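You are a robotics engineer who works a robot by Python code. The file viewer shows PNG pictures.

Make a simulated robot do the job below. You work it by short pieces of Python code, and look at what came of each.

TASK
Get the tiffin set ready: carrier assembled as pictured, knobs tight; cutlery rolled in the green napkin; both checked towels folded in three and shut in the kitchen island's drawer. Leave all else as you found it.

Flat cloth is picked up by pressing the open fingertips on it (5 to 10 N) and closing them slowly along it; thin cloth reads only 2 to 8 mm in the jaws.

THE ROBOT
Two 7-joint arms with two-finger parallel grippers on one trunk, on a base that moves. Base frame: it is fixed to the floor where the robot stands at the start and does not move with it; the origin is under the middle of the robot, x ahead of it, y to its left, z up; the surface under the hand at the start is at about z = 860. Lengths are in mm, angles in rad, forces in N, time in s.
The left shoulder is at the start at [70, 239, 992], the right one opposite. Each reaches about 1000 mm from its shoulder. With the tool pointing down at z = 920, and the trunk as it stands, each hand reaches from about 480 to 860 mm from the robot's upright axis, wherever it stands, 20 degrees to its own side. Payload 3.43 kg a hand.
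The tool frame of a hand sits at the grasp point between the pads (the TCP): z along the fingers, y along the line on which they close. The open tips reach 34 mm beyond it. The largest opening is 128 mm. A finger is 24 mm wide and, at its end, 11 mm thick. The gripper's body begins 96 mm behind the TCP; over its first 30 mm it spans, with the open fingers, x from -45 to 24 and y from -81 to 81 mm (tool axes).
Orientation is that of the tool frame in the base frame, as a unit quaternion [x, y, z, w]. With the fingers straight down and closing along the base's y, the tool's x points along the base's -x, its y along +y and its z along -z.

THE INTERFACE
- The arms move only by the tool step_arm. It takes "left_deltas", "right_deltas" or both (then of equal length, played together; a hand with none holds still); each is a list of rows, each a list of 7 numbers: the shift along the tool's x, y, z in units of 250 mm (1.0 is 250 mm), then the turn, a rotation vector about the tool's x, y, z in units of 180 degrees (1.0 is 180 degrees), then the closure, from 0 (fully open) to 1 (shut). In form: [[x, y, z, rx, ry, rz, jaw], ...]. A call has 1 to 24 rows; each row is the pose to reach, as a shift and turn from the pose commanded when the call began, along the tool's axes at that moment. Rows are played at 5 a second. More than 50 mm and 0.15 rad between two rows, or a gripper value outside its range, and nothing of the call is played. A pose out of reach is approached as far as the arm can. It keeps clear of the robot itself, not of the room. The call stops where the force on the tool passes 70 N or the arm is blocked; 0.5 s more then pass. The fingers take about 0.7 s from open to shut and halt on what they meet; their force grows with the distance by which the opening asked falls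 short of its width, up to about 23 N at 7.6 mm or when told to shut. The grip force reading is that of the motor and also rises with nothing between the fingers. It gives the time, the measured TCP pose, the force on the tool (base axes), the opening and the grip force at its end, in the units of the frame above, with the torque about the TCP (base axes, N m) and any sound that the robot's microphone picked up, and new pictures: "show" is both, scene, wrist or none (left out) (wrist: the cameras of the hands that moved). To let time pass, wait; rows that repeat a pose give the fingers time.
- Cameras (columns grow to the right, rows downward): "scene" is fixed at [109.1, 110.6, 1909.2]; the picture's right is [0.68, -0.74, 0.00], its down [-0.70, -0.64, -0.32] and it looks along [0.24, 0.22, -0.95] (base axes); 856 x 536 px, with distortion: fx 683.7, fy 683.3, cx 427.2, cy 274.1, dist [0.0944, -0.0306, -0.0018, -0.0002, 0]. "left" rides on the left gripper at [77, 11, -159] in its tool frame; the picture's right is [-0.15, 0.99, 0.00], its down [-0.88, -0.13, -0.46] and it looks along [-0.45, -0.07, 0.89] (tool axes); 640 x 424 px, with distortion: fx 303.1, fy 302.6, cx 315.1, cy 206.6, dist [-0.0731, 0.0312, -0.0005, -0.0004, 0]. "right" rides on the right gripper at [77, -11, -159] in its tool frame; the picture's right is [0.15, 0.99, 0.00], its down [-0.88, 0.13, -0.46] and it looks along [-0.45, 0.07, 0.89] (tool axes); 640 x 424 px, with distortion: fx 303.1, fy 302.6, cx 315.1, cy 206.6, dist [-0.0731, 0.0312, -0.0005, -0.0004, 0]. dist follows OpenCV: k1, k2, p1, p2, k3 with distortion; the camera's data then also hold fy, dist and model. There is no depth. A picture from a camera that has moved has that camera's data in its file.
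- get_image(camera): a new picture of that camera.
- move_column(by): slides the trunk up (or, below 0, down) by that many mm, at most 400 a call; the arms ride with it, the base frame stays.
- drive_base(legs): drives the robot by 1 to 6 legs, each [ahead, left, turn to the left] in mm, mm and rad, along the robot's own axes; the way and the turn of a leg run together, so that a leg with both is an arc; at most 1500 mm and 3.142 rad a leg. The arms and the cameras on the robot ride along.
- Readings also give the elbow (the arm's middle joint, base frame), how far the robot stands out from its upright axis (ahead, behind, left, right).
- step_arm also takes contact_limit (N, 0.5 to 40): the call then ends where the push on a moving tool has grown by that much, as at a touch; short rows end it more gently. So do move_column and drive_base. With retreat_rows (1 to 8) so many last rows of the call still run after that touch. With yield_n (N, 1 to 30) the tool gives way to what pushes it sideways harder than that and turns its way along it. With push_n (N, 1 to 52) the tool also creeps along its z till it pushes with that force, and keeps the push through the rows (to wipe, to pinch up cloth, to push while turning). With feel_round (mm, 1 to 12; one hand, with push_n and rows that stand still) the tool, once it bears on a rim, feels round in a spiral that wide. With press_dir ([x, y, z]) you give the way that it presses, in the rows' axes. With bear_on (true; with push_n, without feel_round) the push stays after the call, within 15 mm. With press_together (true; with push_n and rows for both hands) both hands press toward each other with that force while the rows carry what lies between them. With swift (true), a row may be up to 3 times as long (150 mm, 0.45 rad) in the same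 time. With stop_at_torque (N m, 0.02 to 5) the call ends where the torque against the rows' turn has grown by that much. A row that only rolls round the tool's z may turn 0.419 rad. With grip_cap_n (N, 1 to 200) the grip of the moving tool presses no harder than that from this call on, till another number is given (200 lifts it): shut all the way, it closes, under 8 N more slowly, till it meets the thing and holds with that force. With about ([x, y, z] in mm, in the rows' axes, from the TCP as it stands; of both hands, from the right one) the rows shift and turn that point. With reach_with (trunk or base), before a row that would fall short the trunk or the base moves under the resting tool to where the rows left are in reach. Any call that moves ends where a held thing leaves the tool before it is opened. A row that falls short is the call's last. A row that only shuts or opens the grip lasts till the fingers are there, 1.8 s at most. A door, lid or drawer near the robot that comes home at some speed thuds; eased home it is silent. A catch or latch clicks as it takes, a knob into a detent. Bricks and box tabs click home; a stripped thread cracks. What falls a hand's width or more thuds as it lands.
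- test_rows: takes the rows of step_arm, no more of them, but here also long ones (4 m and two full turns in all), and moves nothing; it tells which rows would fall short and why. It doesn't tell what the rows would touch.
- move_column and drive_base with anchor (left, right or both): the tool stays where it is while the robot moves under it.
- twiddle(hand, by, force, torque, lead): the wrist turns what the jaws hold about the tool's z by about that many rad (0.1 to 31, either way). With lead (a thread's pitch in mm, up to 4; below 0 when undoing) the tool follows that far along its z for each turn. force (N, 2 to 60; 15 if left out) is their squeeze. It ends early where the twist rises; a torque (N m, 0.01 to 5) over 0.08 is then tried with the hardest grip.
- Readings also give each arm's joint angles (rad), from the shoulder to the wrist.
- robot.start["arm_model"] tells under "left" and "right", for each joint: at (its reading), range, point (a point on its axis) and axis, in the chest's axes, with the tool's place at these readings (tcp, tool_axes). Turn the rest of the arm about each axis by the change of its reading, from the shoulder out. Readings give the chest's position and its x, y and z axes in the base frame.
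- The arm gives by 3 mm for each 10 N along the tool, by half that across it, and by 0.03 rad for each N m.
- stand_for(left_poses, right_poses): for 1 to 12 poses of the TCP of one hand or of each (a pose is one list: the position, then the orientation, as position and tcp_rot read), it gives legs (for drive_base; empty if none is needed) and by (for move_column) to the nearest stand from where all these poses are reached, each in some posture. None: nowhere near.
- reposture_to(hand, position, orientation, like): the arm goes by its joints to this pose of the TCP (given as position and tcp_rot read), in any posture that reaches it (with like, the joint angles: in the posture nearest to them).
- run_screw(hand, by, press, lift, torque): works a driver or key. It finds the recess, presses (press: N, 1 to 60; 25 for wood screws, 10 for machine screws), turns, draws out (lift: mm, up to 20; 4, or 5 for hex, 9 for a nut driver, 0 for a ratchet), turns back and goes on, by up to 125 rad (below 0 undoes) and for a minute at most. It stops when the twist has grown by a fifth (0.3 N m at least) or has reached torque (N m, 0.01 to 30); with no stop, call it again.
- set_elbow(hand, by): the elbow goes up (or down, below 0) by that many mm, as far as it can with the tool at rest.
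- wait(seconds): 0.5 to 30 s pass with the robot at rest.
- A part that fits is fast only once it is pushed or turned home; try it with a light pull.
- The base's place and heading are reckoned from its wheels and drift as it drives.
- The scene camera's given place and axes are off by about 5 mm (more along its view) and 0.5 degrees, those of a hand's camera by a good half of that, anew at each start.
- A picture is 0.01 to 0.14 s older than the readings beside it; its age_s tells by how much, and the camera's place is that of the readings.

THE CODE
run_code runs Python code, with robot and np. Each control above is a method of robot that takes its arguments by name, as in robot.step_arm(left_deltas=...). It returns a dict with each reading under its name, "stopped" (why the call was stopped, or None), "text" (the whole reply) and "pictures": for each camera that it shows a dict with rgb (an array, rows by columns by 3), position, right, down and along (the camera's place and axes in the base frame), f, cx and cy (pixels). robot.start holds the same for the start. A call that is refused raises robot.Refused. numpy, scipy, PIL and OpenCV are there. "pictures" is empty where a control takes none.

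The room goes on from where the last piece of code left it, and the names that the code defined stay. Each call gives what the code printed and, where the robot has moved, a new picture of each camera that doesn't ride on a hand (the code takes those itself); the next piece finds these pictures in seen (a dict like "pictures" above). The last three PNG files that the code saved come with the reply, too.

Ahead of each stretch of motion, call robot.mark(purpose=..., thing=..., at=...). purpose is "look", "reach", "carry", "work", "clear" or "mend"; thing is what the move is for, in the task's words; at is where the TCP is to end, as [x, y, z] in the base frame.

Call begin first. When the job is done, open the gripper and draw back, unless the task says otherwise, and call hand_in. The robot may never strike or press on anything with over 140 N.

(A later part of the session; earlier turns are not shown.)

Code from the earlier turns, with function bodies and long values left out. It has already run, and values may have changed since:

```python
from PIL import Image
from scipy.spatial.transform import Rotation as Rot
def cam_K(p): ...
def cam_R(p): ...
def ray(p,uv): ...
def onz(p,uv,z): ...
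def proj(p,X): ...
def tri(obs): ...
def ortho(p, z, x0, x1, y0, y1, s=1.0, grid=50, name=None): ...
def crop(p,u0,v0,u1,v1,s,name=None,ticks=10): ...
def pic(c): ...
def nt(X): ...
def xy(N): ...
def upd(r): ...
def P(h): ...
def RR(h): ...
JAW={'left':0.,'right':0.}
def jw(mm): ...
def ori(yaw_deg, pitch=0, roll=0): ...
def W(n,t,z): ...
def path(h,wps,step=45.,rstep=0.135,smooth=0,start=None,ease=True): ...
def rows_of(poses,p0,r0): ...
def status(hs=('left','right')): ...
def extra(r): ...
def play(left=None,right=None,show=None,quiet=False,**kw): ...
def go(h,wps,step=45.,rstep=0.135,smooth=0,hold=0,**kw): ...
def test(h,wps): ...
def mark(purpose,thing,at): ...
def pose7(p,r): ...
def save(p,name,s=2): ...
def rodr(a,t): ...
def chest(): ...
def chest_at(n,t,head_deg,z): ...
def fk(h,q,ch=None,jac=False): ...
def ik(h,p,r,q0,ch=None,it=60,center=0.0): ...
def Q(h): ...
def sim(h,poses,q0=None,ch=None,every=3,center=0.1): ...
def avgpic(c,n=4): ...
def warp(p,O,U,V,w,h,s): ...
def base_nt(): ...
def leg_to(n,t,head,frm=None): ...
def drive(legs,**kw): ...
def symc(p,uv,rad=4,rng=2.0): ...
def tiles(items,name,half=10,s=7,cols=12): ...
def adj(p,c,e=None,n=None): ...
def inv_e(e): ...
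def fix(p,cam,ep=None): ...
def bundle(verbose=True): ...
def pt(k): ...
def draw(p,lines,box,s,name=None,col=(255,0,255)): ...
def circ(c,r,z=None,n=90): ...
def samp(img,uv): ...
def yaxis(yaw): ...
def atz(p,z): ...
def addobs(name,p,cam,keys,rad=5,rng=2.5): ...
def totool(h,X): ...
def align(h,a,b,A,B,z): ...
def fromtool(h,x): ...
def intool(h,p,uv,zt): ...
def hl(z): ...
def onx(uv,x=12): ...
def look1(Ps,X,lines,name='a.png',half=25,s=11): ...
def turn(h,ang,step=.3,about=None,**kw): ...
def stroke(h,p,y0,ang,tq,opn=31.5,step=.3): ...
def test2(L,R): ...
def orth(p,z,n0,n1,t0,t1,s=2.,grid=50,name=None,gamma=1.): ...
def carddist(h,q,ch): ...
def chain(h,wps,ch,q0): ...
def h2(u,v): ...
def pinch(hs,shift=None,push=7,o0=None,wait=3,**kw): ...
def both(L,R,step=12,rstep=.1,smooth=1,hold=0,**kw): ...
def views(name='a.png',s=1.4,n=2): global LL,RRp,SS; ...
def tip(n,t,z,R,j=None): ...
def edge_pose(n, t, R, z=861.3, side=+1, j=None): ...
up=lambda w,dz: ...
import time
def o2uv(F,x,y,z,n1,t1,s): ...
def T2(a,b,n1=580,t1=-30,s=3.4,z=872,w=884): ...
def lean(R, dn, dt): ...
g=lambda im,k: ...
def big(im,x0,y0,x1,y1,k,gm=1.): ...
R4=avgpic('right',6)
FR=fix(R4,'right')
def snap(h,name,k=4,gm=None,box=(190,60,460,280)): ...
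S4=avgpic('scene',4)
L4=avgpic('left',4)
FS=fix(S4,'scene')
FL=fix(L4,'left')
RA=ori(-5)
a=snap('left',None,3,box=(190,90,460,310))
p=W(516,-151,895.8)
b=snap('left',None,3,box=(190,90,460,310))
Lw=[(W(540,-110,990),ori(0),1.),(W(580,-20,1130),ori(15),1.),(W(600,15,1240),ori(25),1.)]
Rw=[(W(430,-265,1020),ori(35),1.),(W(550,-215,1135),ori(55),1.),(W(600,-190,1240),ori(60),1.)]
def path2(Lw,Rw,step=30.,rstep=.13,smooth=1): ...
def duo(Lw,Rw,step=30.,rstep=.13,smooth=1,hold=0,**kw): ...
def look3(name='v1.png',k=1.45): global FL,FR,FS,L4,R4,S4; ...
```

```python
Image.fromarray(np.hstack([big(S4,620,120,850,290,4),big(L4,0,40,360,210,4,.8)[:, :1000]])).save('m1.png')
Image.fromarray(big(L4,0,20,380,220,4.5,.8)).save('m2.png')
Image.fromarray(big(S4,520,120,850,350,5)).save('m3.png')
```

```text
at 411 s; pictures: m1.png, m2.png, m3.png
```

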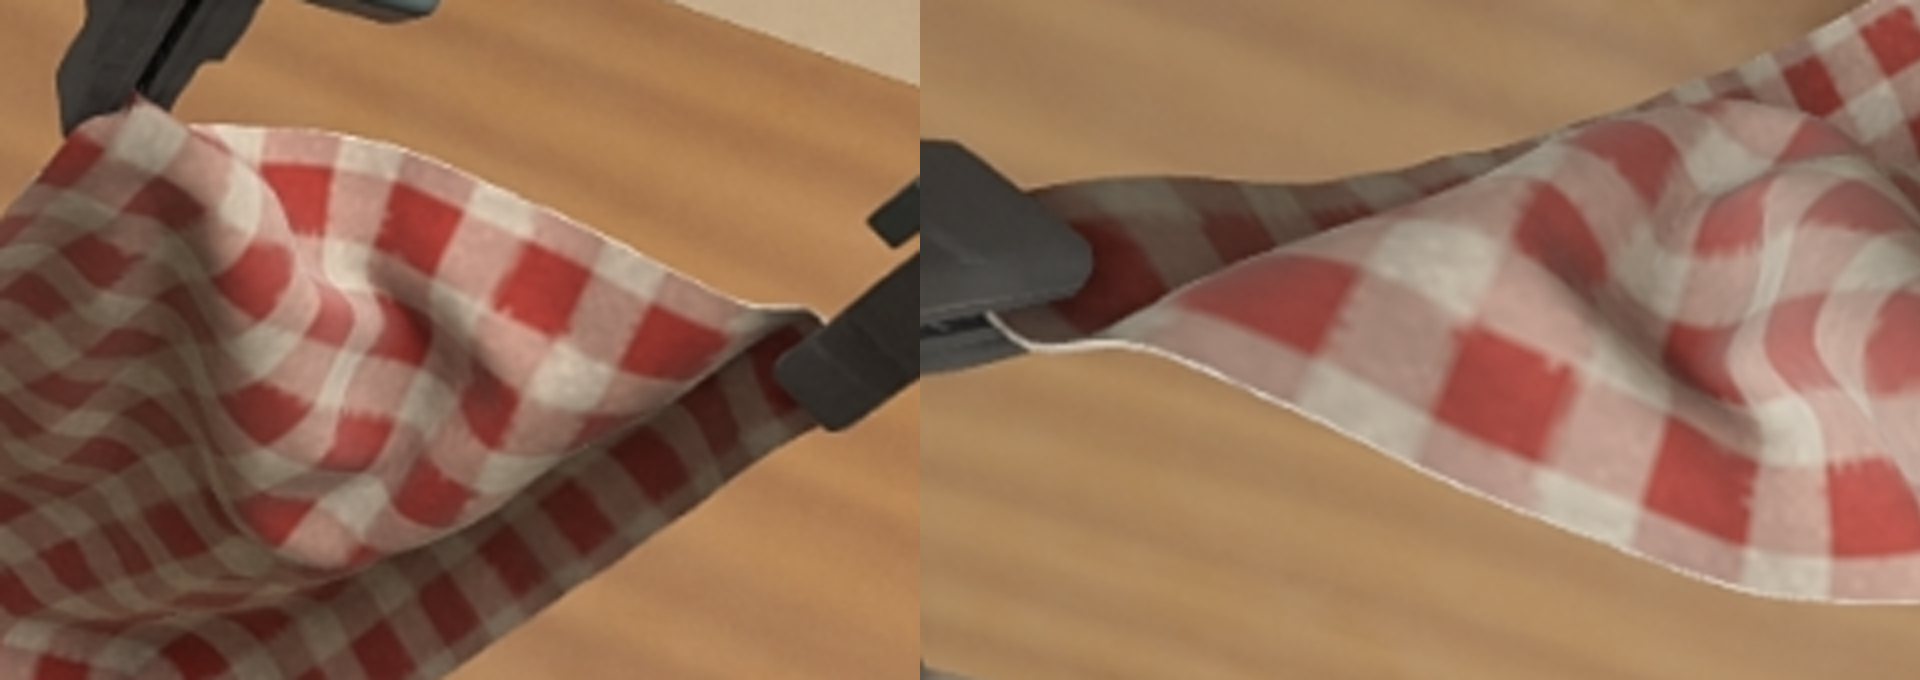

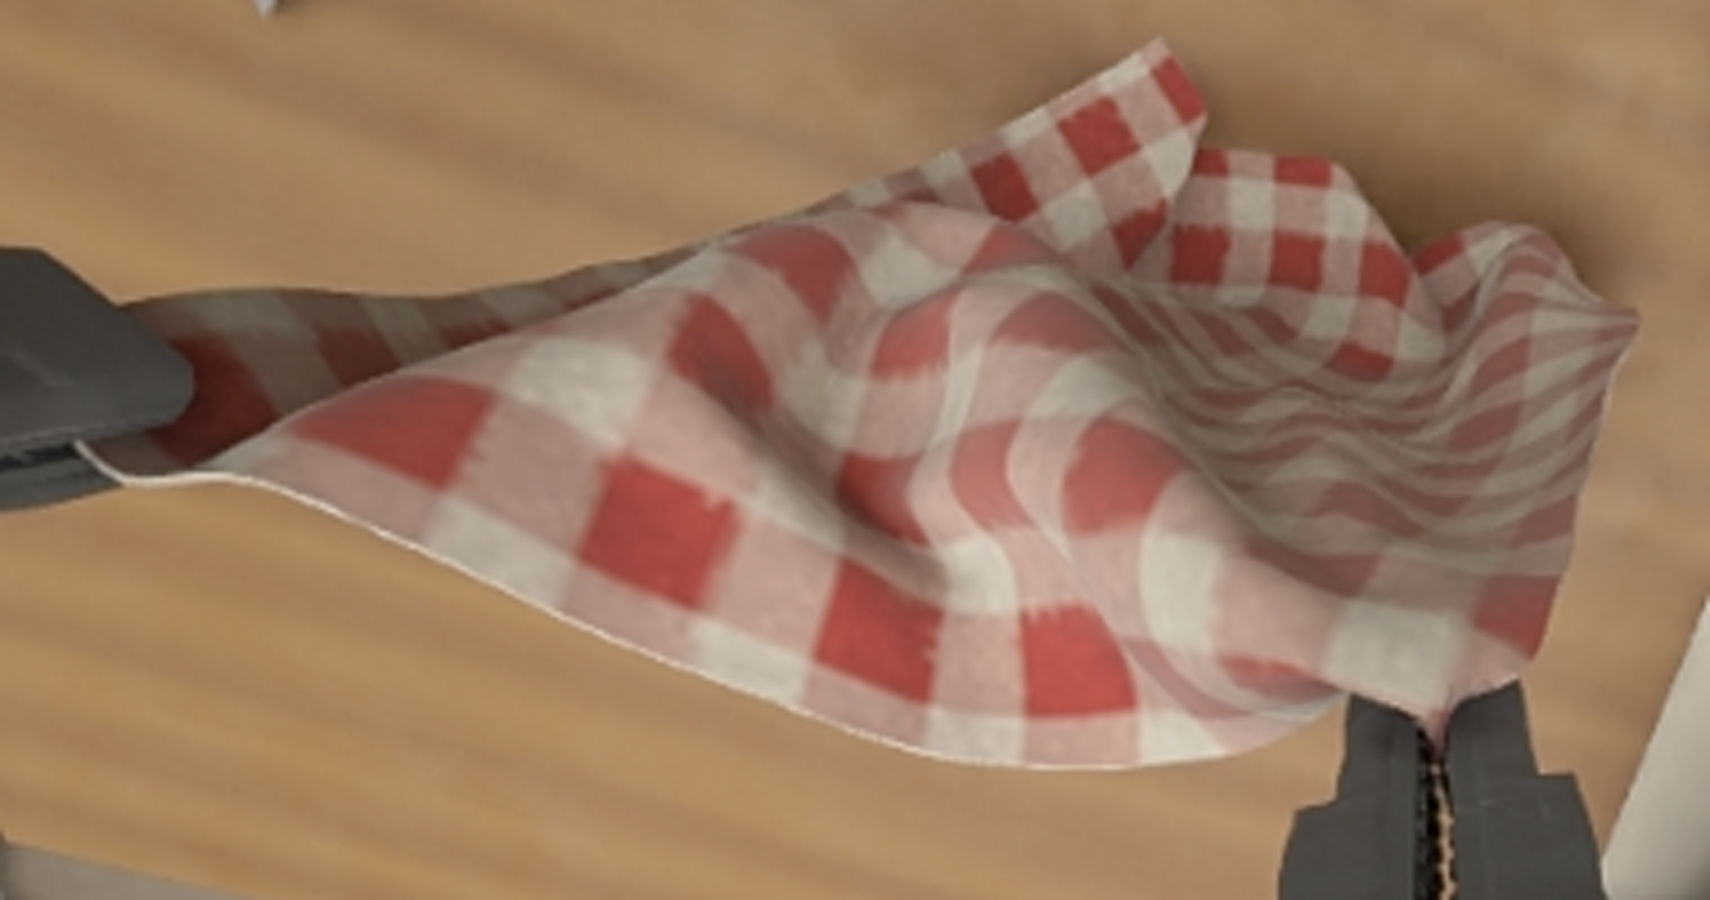

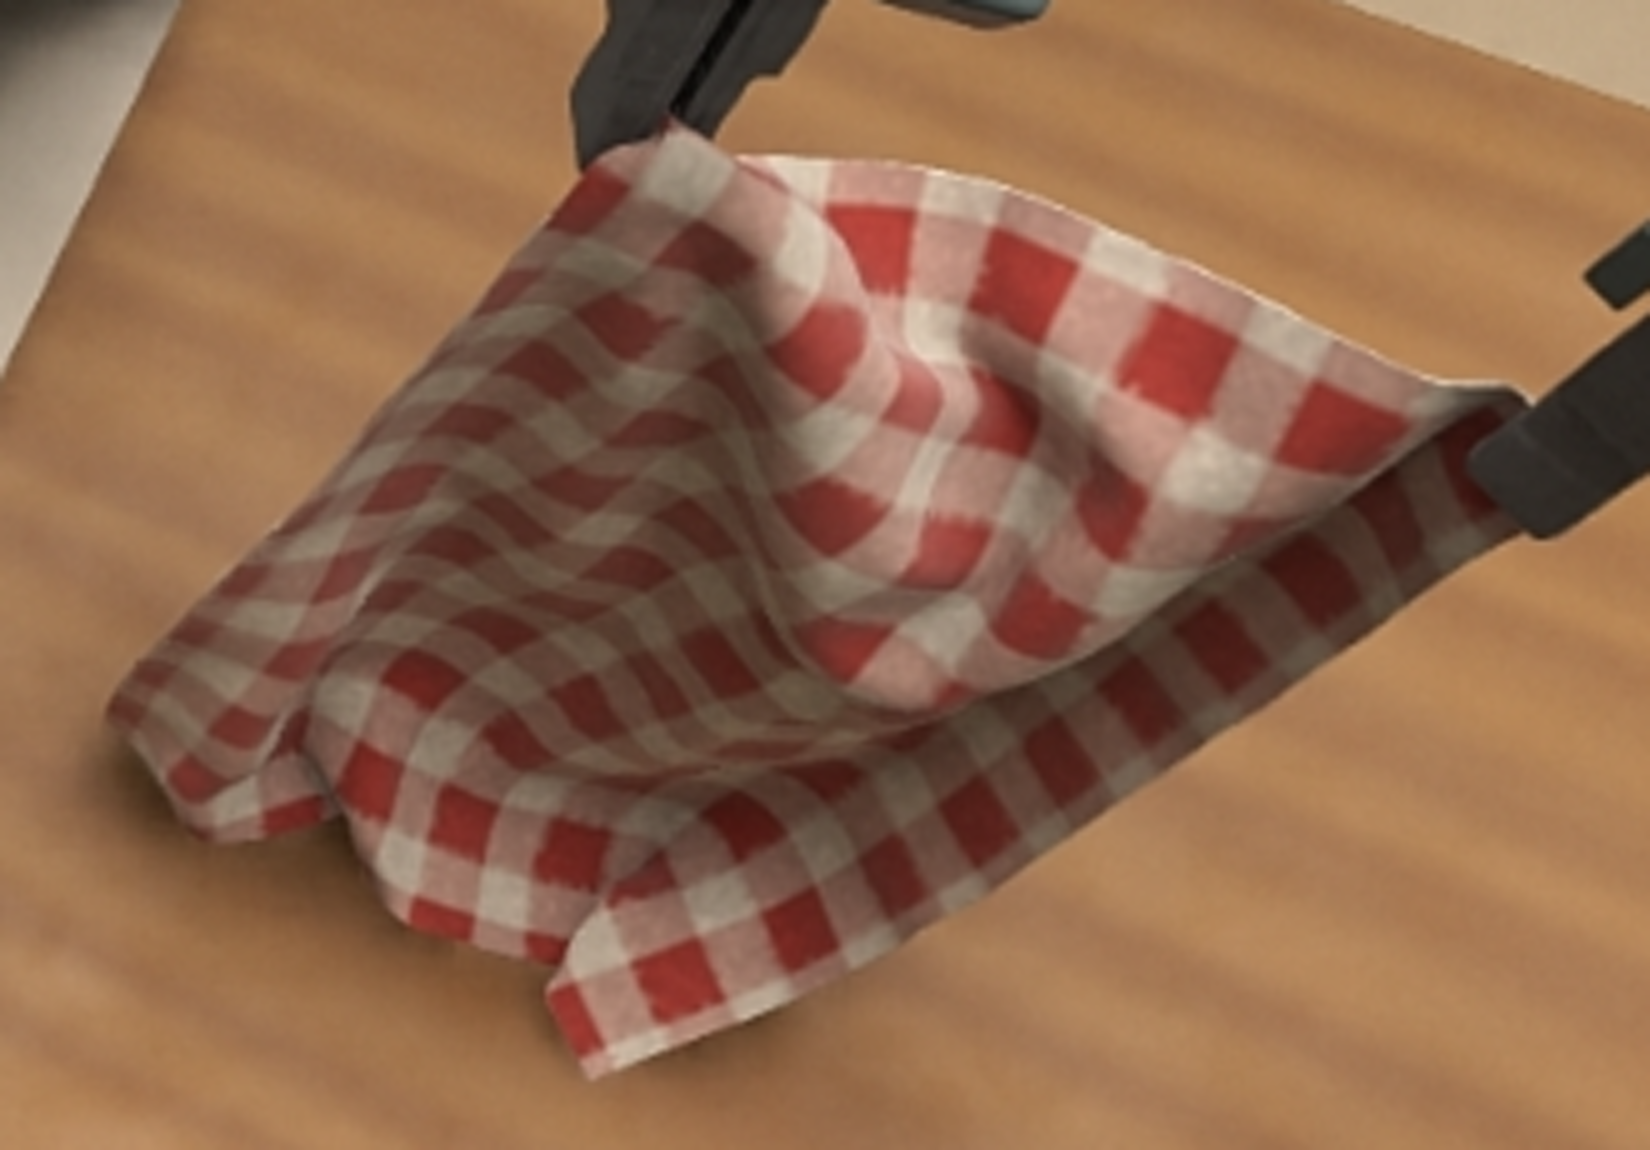

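```python
def TT(a,b):
    r=tri([(FS,((a[0]+.5)/5-.5+520,(a[1]+.5)/5-.5+120)),(FL,((b[0]+.5)/4.5-.5,(b[1]+.5)/4.5-.5+20))]);return nt(r[0]),r[1][0]
E=[((828,163),(1142,765)),((922,165),(1024,765)),((1003,187),(925,752)),((1093,228),(800,712)),((1172,262),(683,668)),((1256,298),(560,613)),((1332,338),(417,547)),((1432,382),(250,478)),((1510,388),(125,483))]
X=[TT(*e) for e in E]
for x in X: print(x[0].round(1),x[1])
print([np.linalg.norm(X[i+1][0]-X[i][0]).round(1) for i in range(len(X)-1)])
for e in [((595,1078),(1160,38)),((680,985),(1095,135)),((800,930),(1003,185)),((108,710),(1638,315)),((668,120),(1438,750))]: print(TT(*e))
```

```text
[ 631.8  -31.6 1175.7] 0.42
[ 632.3  -50.  1187.2] 0.03
[ 638.3  -69.3 1180.8] 0.51
[ 636.7  -91.5 1180.9] 0.06
[ 629.4 -108.1 1190.2] 0.11
[ 622.1 -125.  1198.1] 0.53
[ 611.6 -139.5 1209.9] 0.19
[ 606.  -159.6 1215.1] 0.62
[ 609.8 -173.9 1218.3] 0.03
[np.float64(21.7), np.float64(21.2), np.float64(22.3), np.float64(20.4), np.float64(20.0), np.float64(21.4), np.float64(21.5), np.float64(15.1)]
(array([ 507.90855125, -112.10067454,  862.20550662]), 1.38)
(array([ 544.29659953, -125.25625584,  870.50781719]), 0.36)
(array([ 567.40996746, -147.93110878,  892.88595715]), 0.24)
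(array([544.54924928,  71.82361485, 899.12561892]), 3.48)
(array([ 589.85115464,   11.51873344, 1233.3709555 ]), 1.05)
at 411 s; pictures: none, as the robot has not moved
```

```python
def LR(n,z,dn,tc=-110,w=244,yl=25,yr=55,jl=1.,jr=1.):
    A=lean(ori(yl),dn,0);B=lean(ori(yr),dn,0)
    return tip(n,tc+w/2,z,A,jl),tip(n,tc-w/2,z,B,jr)
def split(ps): return [p[0] for p in ps],[p[1] for p in ps]
def chk(ps):
    Lw,Rw=split(ps)
    chain('left',[w[:2] for w in Lw],chest(),Q('left'));chain('right',[w[:2] for w in Rw],chest(),Q('right'))
    test2([w[:2] for w in Lw],[w[:2] for w in Rw])
chk([LR(490,1315,0),LR(600,1215,-10),LR(760,1080,-25),LR(880,985,-35),LR(800,930,-38),LR(712,872,-40)])
```

```text
left [ 490.   12. 1349.] [ 2.09  0.55 -1.65  2.1   2.05 -1.52  1.95] err 0.0 marg 0.42 card 410.0
left [ 594.   12. 1248.] [ 1.89  0.54 -1.74  2.01  1.64 -1.43  1.89] err 0.0 marg 0.5 card 289.0
left [ 746.   12. 1111.] [ 1.5   0.47 -1.66  1.7   1.07 -1.32  1.75] err 0.0 marg 0.69 card 158.0
left [ 860.   12. 1013.] [ 1.23  0.33 -1.49  1.26  0.73 -1.11  1.53] err 0.0 marg 0.74 card 129.0
left [779.  12. 957.] [ 1.01  0.42 -1.39  1.54  0.44 -1.21  1.67] err 0.0 marg 0.79 card 124.0
left [690.  12. 898.] [ 0.75  0.46 -1.31  1.73  0.17 -1.29  1.72] err 0.0 marg 0.72 card 179.0
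right [ 490. -232. 1349.] [ 2.    0.65 -1.53  2.13 -1.12  1.64 -2.59] err 0.0 marg 0.37 card 540.0
right [ 594. -232. 1248.] [ 1.86  0.63 -1.7   2.05 -1.52  1.48 -2.69] err 0.0 marg 0.31 card 455.0
right [ 746. -232. 1111.] [ 1.7   0.52 -1.96  1.74 -1.97  1.11 -2.73] err 0.0 marg 0.27 card 385.0
right [ 860. -232. 1013.] [ 1.55  0.35 -2.11  1.3  -2.14  0.78 -2.72] err 0.0 marg 0.28 card 384.0
right [ 779. -232.  957.] [ 1.44  0.44 -2.08  1.58 -2.53  0.93 -2.41] err 0.0 marg 0.33 card 375.0
right [ 690. -232.  898.] [ 1.26  0.5  -2.05  1.76 -2.82  1.1  -2.24] err 0.0 marg 0.04 card 394.0
every row is in reach
at 411 s; pictures: scene
```

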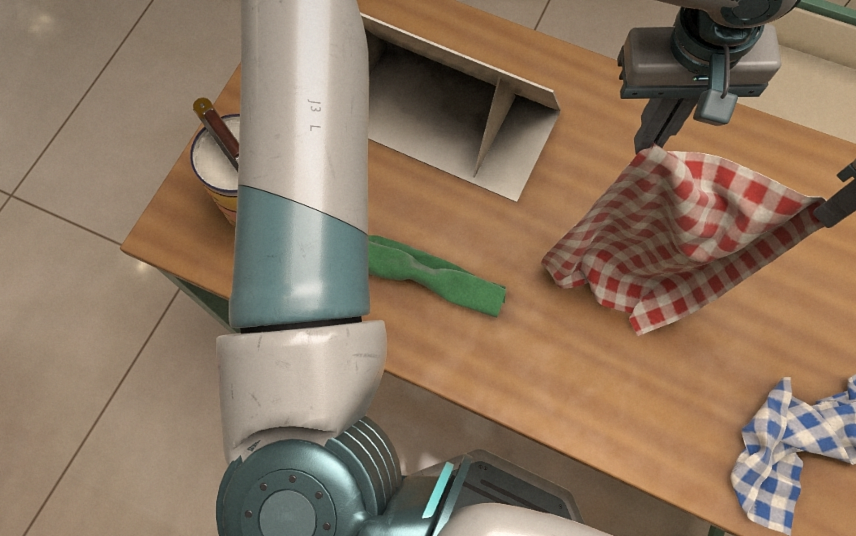

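```python
mark('work','spread the red checked towel',W(500,12,1355))
duo(*split([LR(560,1275,0,tc=-100,w=238),LR(500,1322,0)]),step=24,hold=4)
look3()
Image.fromarray(big(S4,500,100,856,536,2.5)).save('m1.png')
```

```text
>> left joints allow a turn about the tool's z of: [5.061, -1.745] | right joints allow a turn about the tool's z of: [6.283, -0.349]
left nt [ 499.3   11.6 1355.5] ypr [25.2 -0.   0.1] F [-0.3  0.2 -0.4] T [-0.02, -0.08, -0.03] open 2.7 grip 3.0 q [2.119, 0.543, -1.669, 2.065, 2.07, -1.524, 1.922] elb [ 435.  345. 1594.]
right nt [ 499.9 -232.6 1356.3] ypr [55.4  0.3  0.2] F [ 0.3  0.  -0.3] T [0.0, 0.07, -0.03] open 1.9 grip 23.2 q [2.201, 0.641, -1.773, 2.1, -1.044, 1.492, -2.719] elb [ 407. -558. 1605.]
at 416 s; pictures: scene, v1.png, m1.png
```

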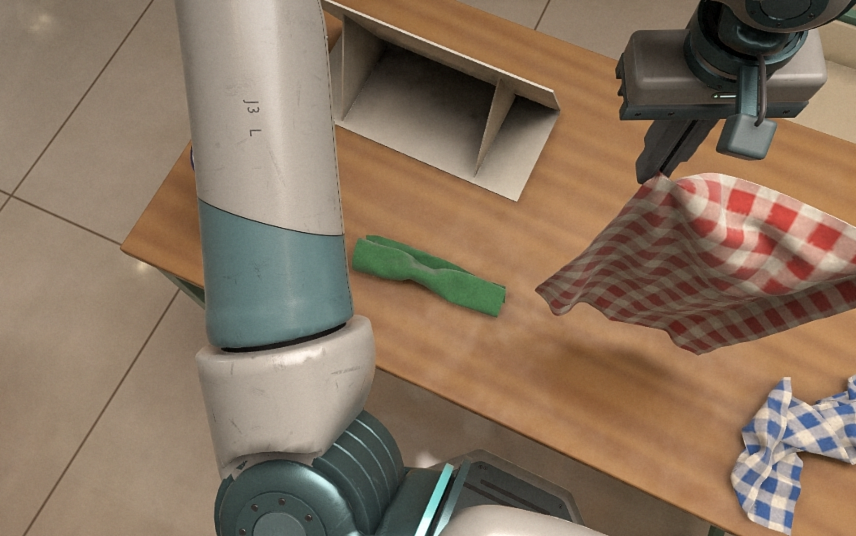

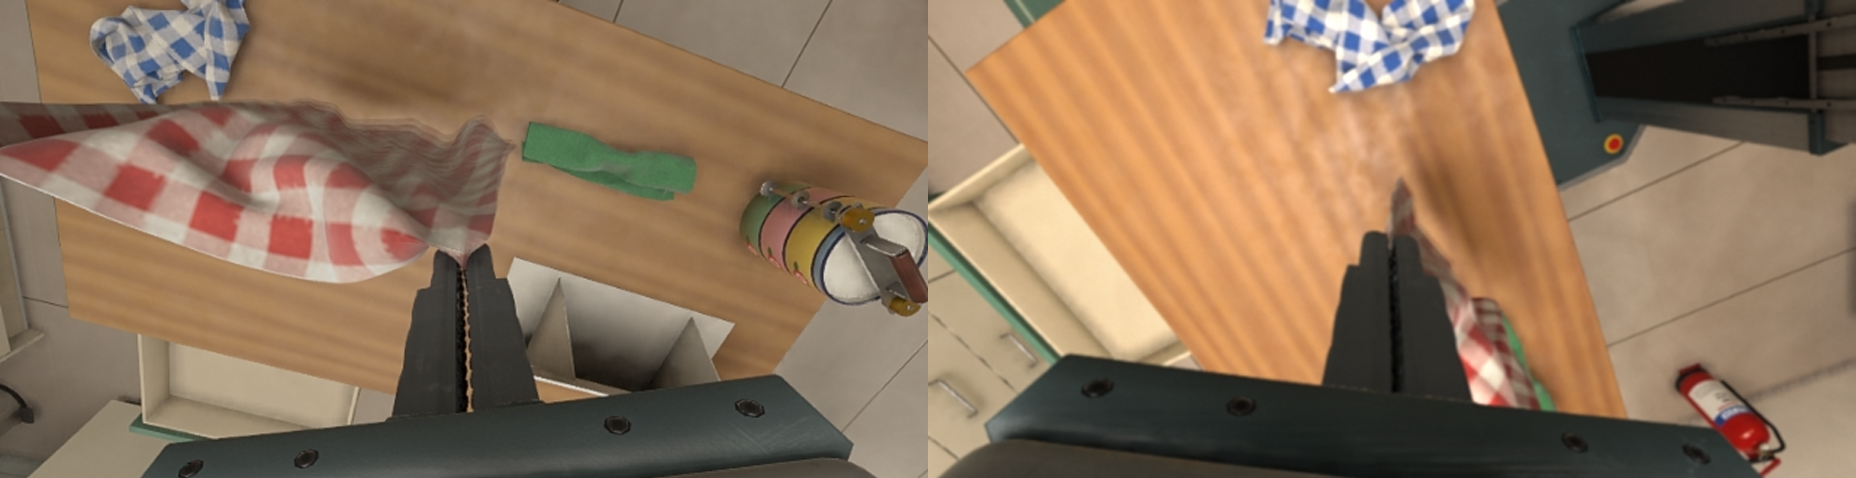

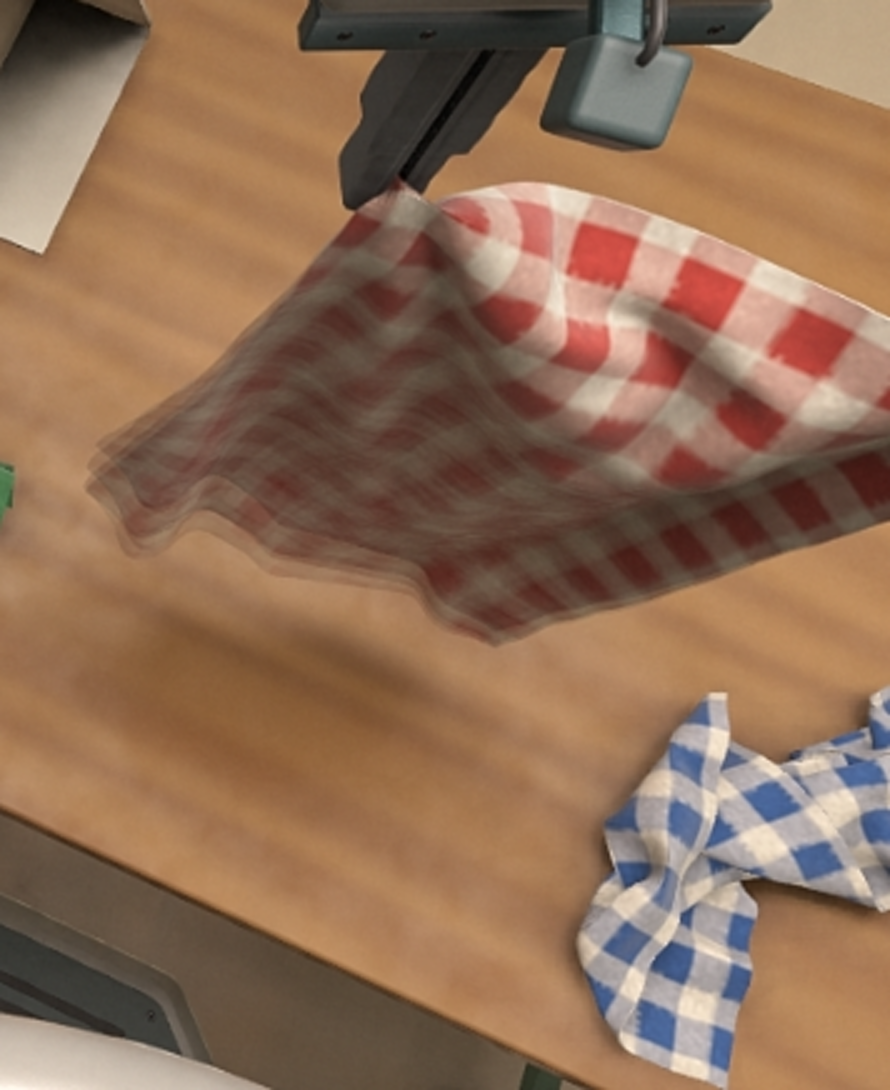

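```python
time.sleep(1.5)
S4=pic('scene');L4=pic('left');FS=fix(S4,'scene');FL=fix(L4,'left')
Image.fromarray(big(L4,0,40,380,220,4.5,.8)).save('m2.png')
Image.fromarray(big(S4,520,150,856,370,5)).save('m3.png')
```

```text
at 416 s; pictures: m2.png, m3.png
```

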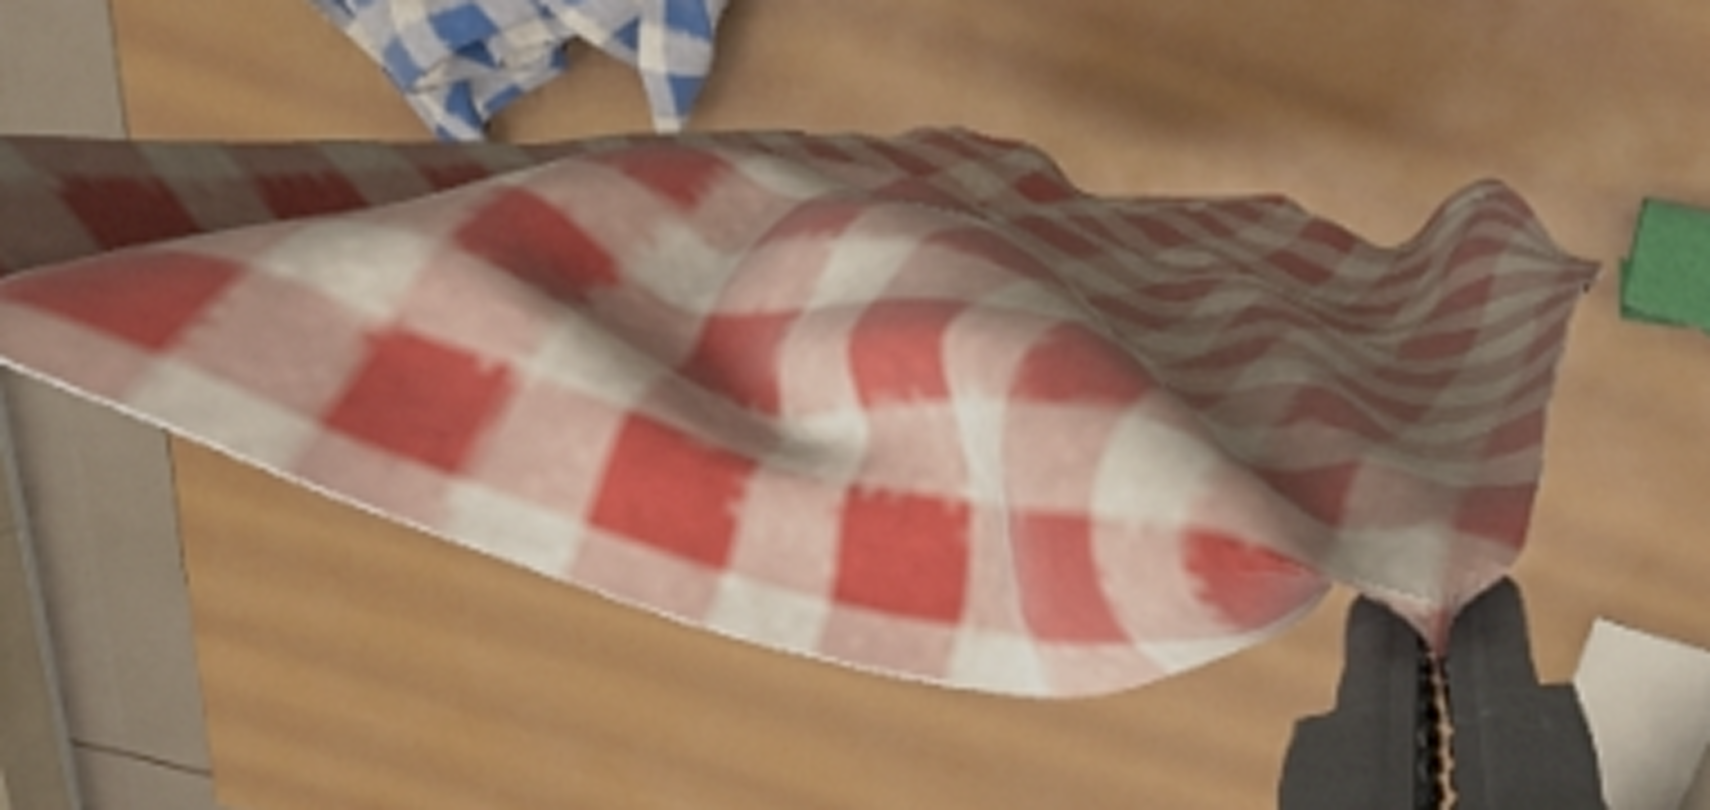

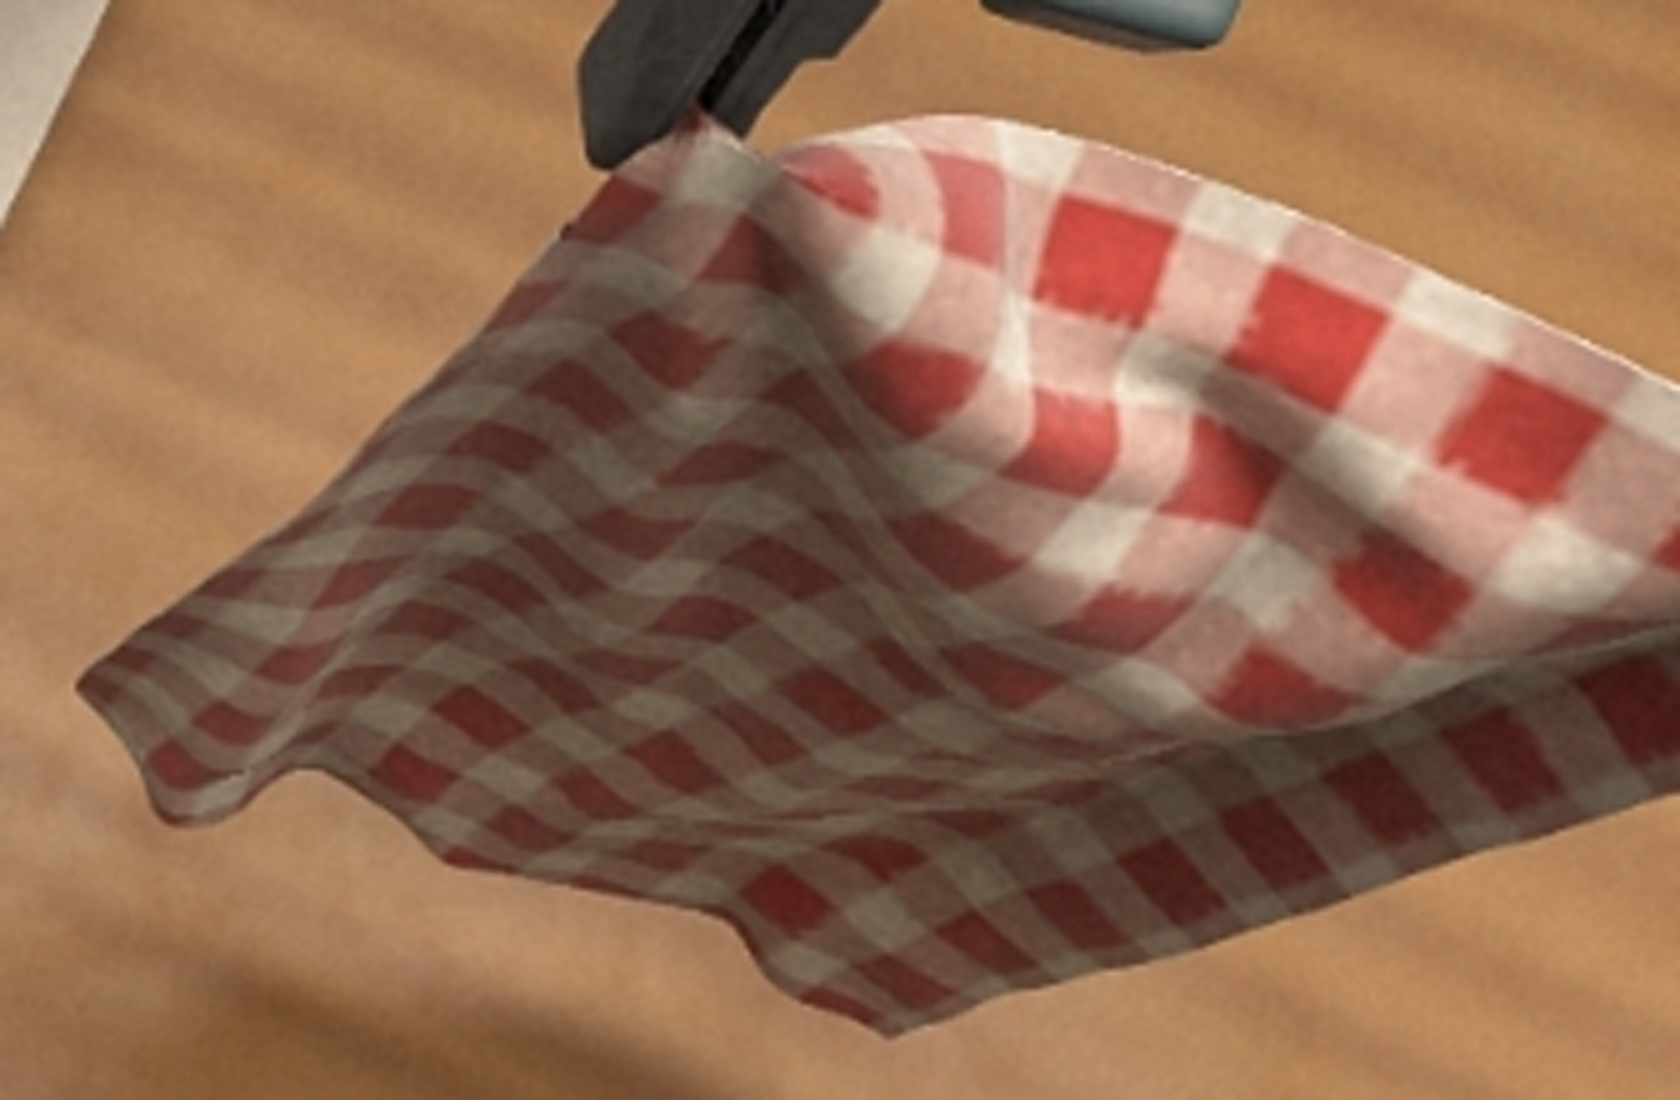

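```python
duo(*split([LR(490,1318,0,tc=-113,w=280)]),step=7,hold=4)
time.sleep(1)
S4=pic('scene');L4=pic('left');FS=fix(S4,'scene');FL=fix(L4,'left')
Image.fromarray(big(L4,0,40,380,220,4.5,.8)).save('m2.png')
Image.fromarray(big(S4,520,150,856,400,5)).save('m3.png')
```

```text
>> left joints allow a turn about the tool's z of: [5.061, -1.745] | right joints allow a turn about the tool's z of: [6.109, -0.349]
left nt [ 490.6   26.  1352. ] ypr [25.2  0.   0. ] F [ 0.4 -3.1 -0.7] T [-0.04, -0.02, 0.02] open 2.9 grip 2.9 q [2.121, 0.583, -1.667, 2.108, 2.068, -1.522, 1.927] elb [ 428.  360. 1590.]
right nt [ 489.9 -251.7 1352. ] ypr [55.  -0.1 -0.2] F [-0.1  2.7 -0.3] T [0.12, 0.09, 0.01] open 1.9 grip 23.2 q [2.204, 0.695, -1.77, 2.154, -1.059, 1.496, -2.709] elb [ 395. -578. 1598.]
at 419 s; pictures: scene, m2.png, m3.png
```

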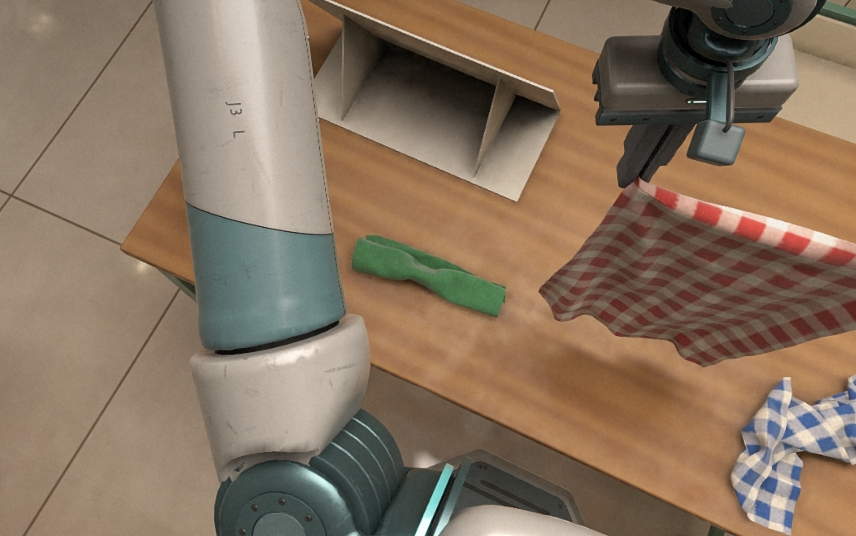

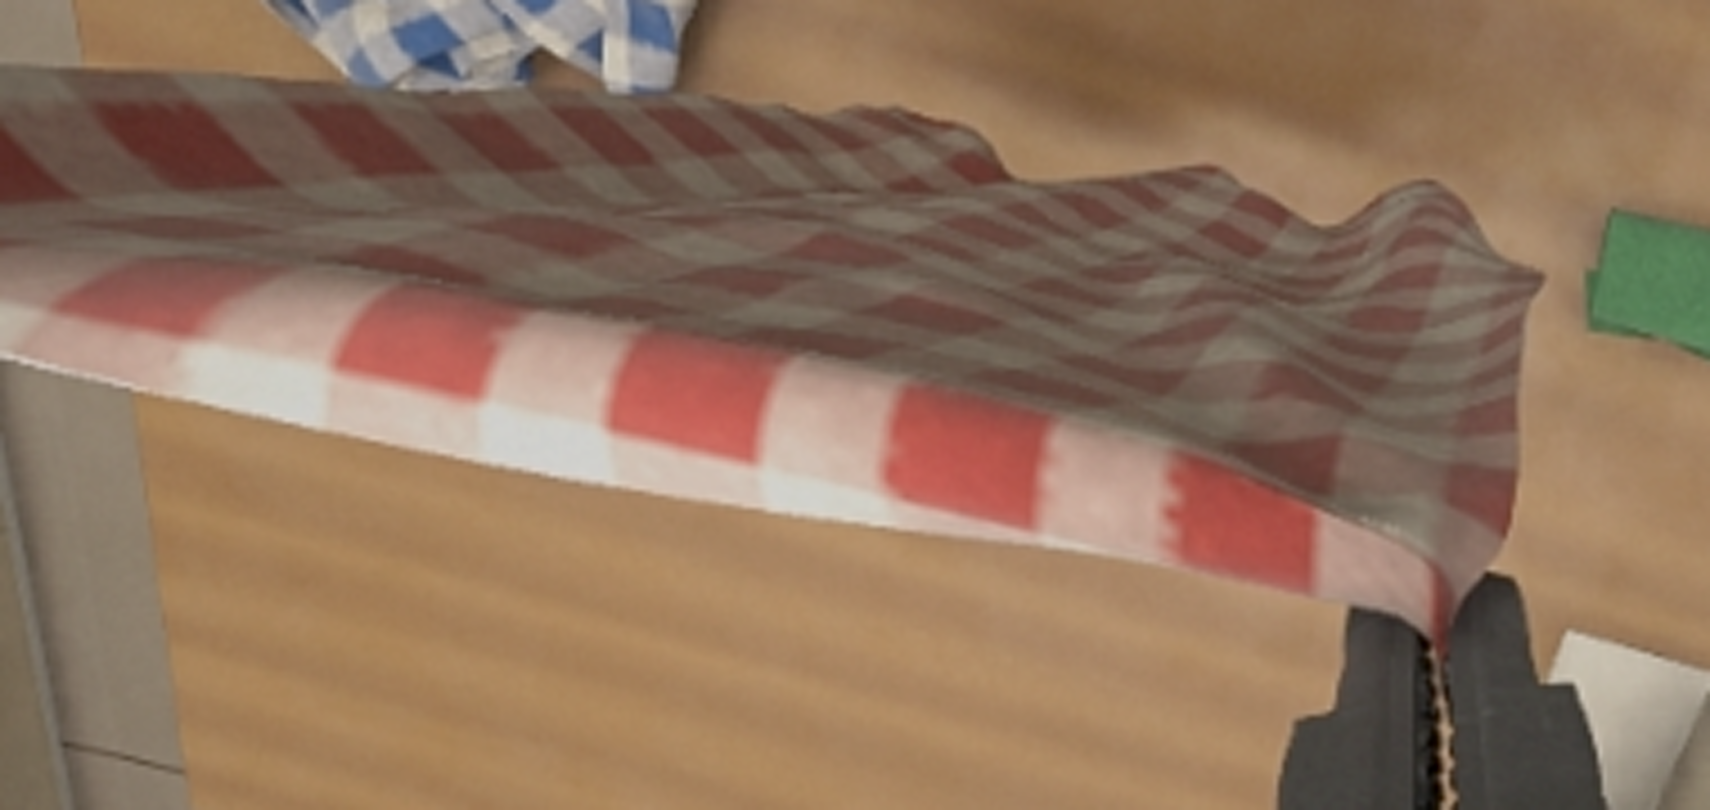

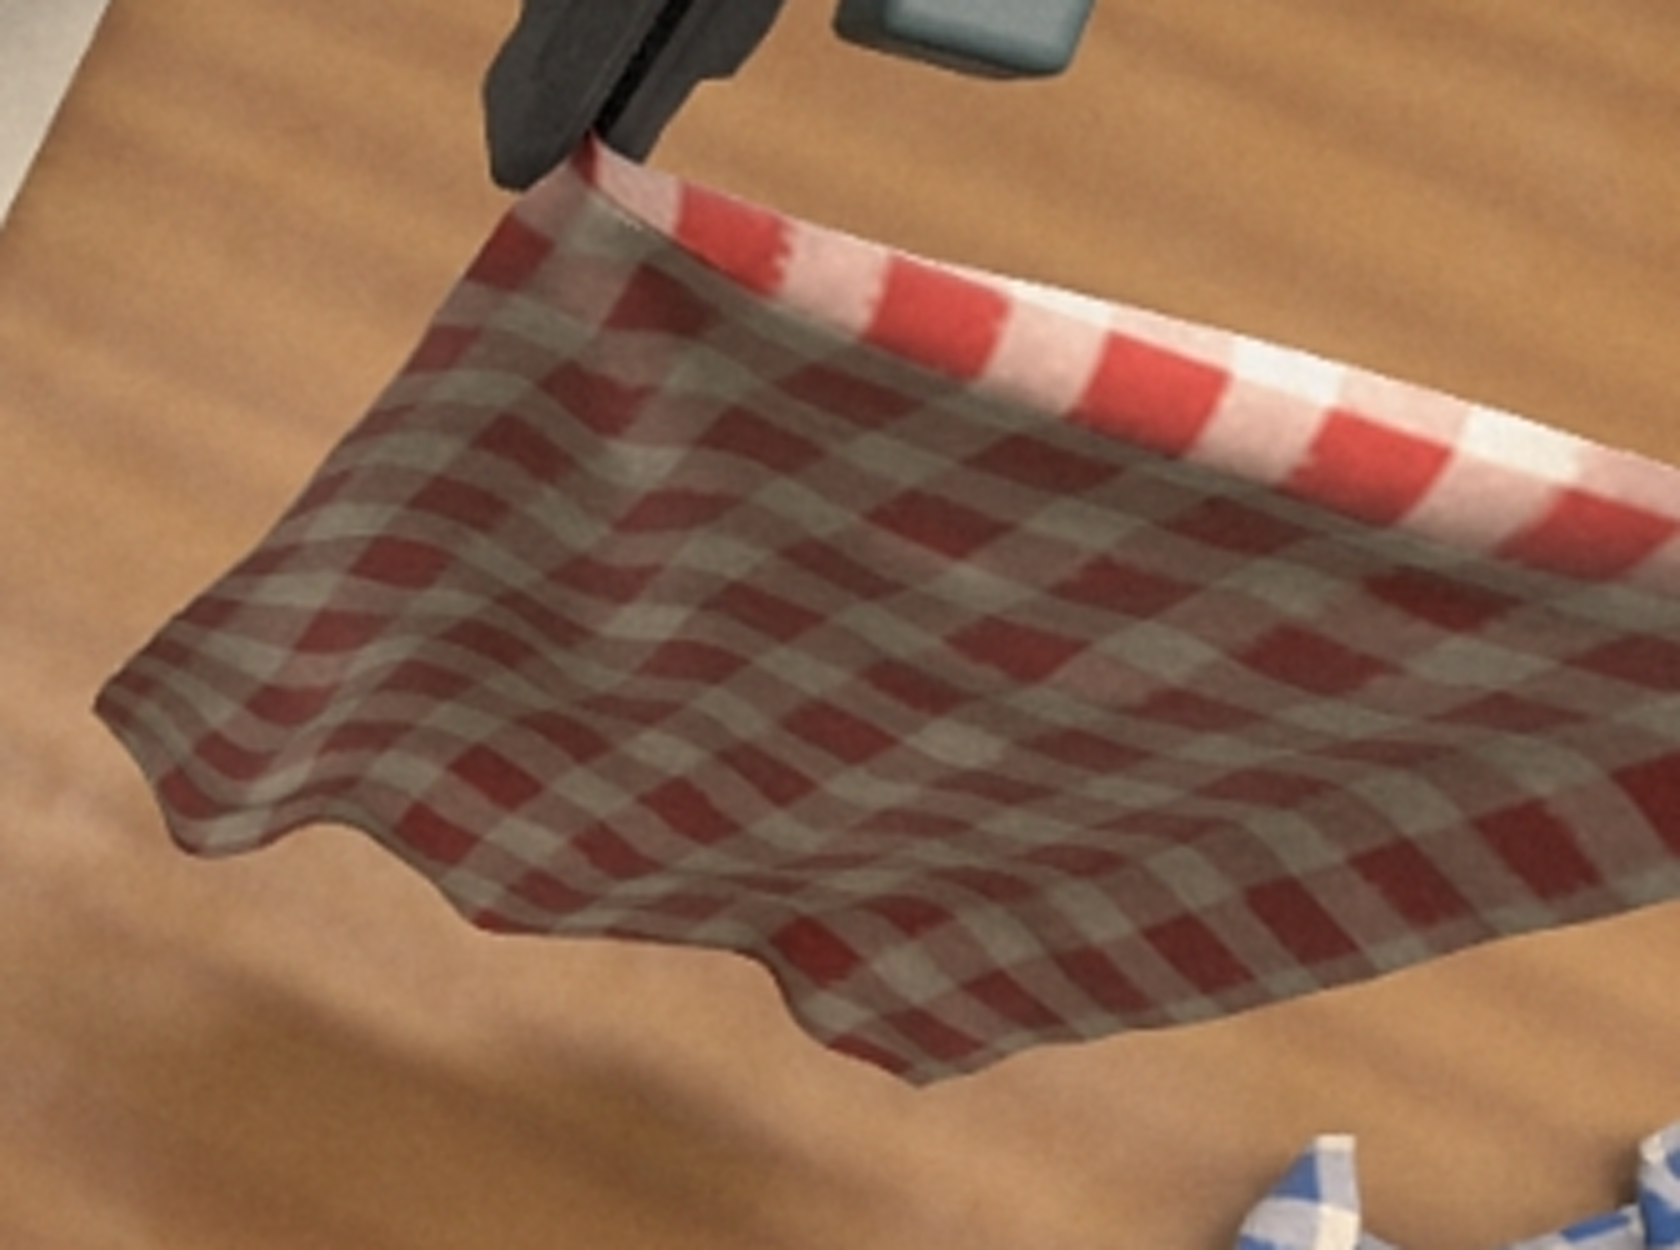

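```python
k=dict(tc=-113,w=271)
mark('work','lay out the red checked towel',W(880,22,1000))
ps=[LR(505,1300,0,**k),LR(560,1262,-4,**k),LR(680,1160,-15,**k),LR(790,1065,-26,**k)]
duo(*split(ps),step=24,smooth=2,hold=1)
look3()
a=orth(FS,862,400,900,-350,130,s=2);Image.fromarray(a).save('m1.png')
print(carddist('left',Q('left'),chest()))
```

```text
>> left joints allow a turn about the tool's z of: [4.887, -2.443] | right joints allow a turn about the tool's z of: [6.283, -0.349]
left nt [ 774.9   22.4 1095.6] ypr [ 27.3 -23.4 -11.5] F [-0.4  0.3 -0.1] T [-0.05, -0.08, -0.06] open 2.7 grip 2.7 q [1.672, 0.422, -1.96, 1.618, 1.173, -1.077, 1.796] elb [ 509.  299. 1425.]
right nt [ 775.9 -250.5 1095.5] ypr [ 57.5 -14.5 -21.7] F [-2.1 -2.6 -2.3] T [0.54, -0.31, 0.23] open 1.9 grip 23.0 q [1.717, 0.513, -2.035, 1.656, -1.953, 1.011, -2.77] elb [ 495. -513. 1439.]
150.0
at 424 s; pictures: scene, v1.png, m1.png
```

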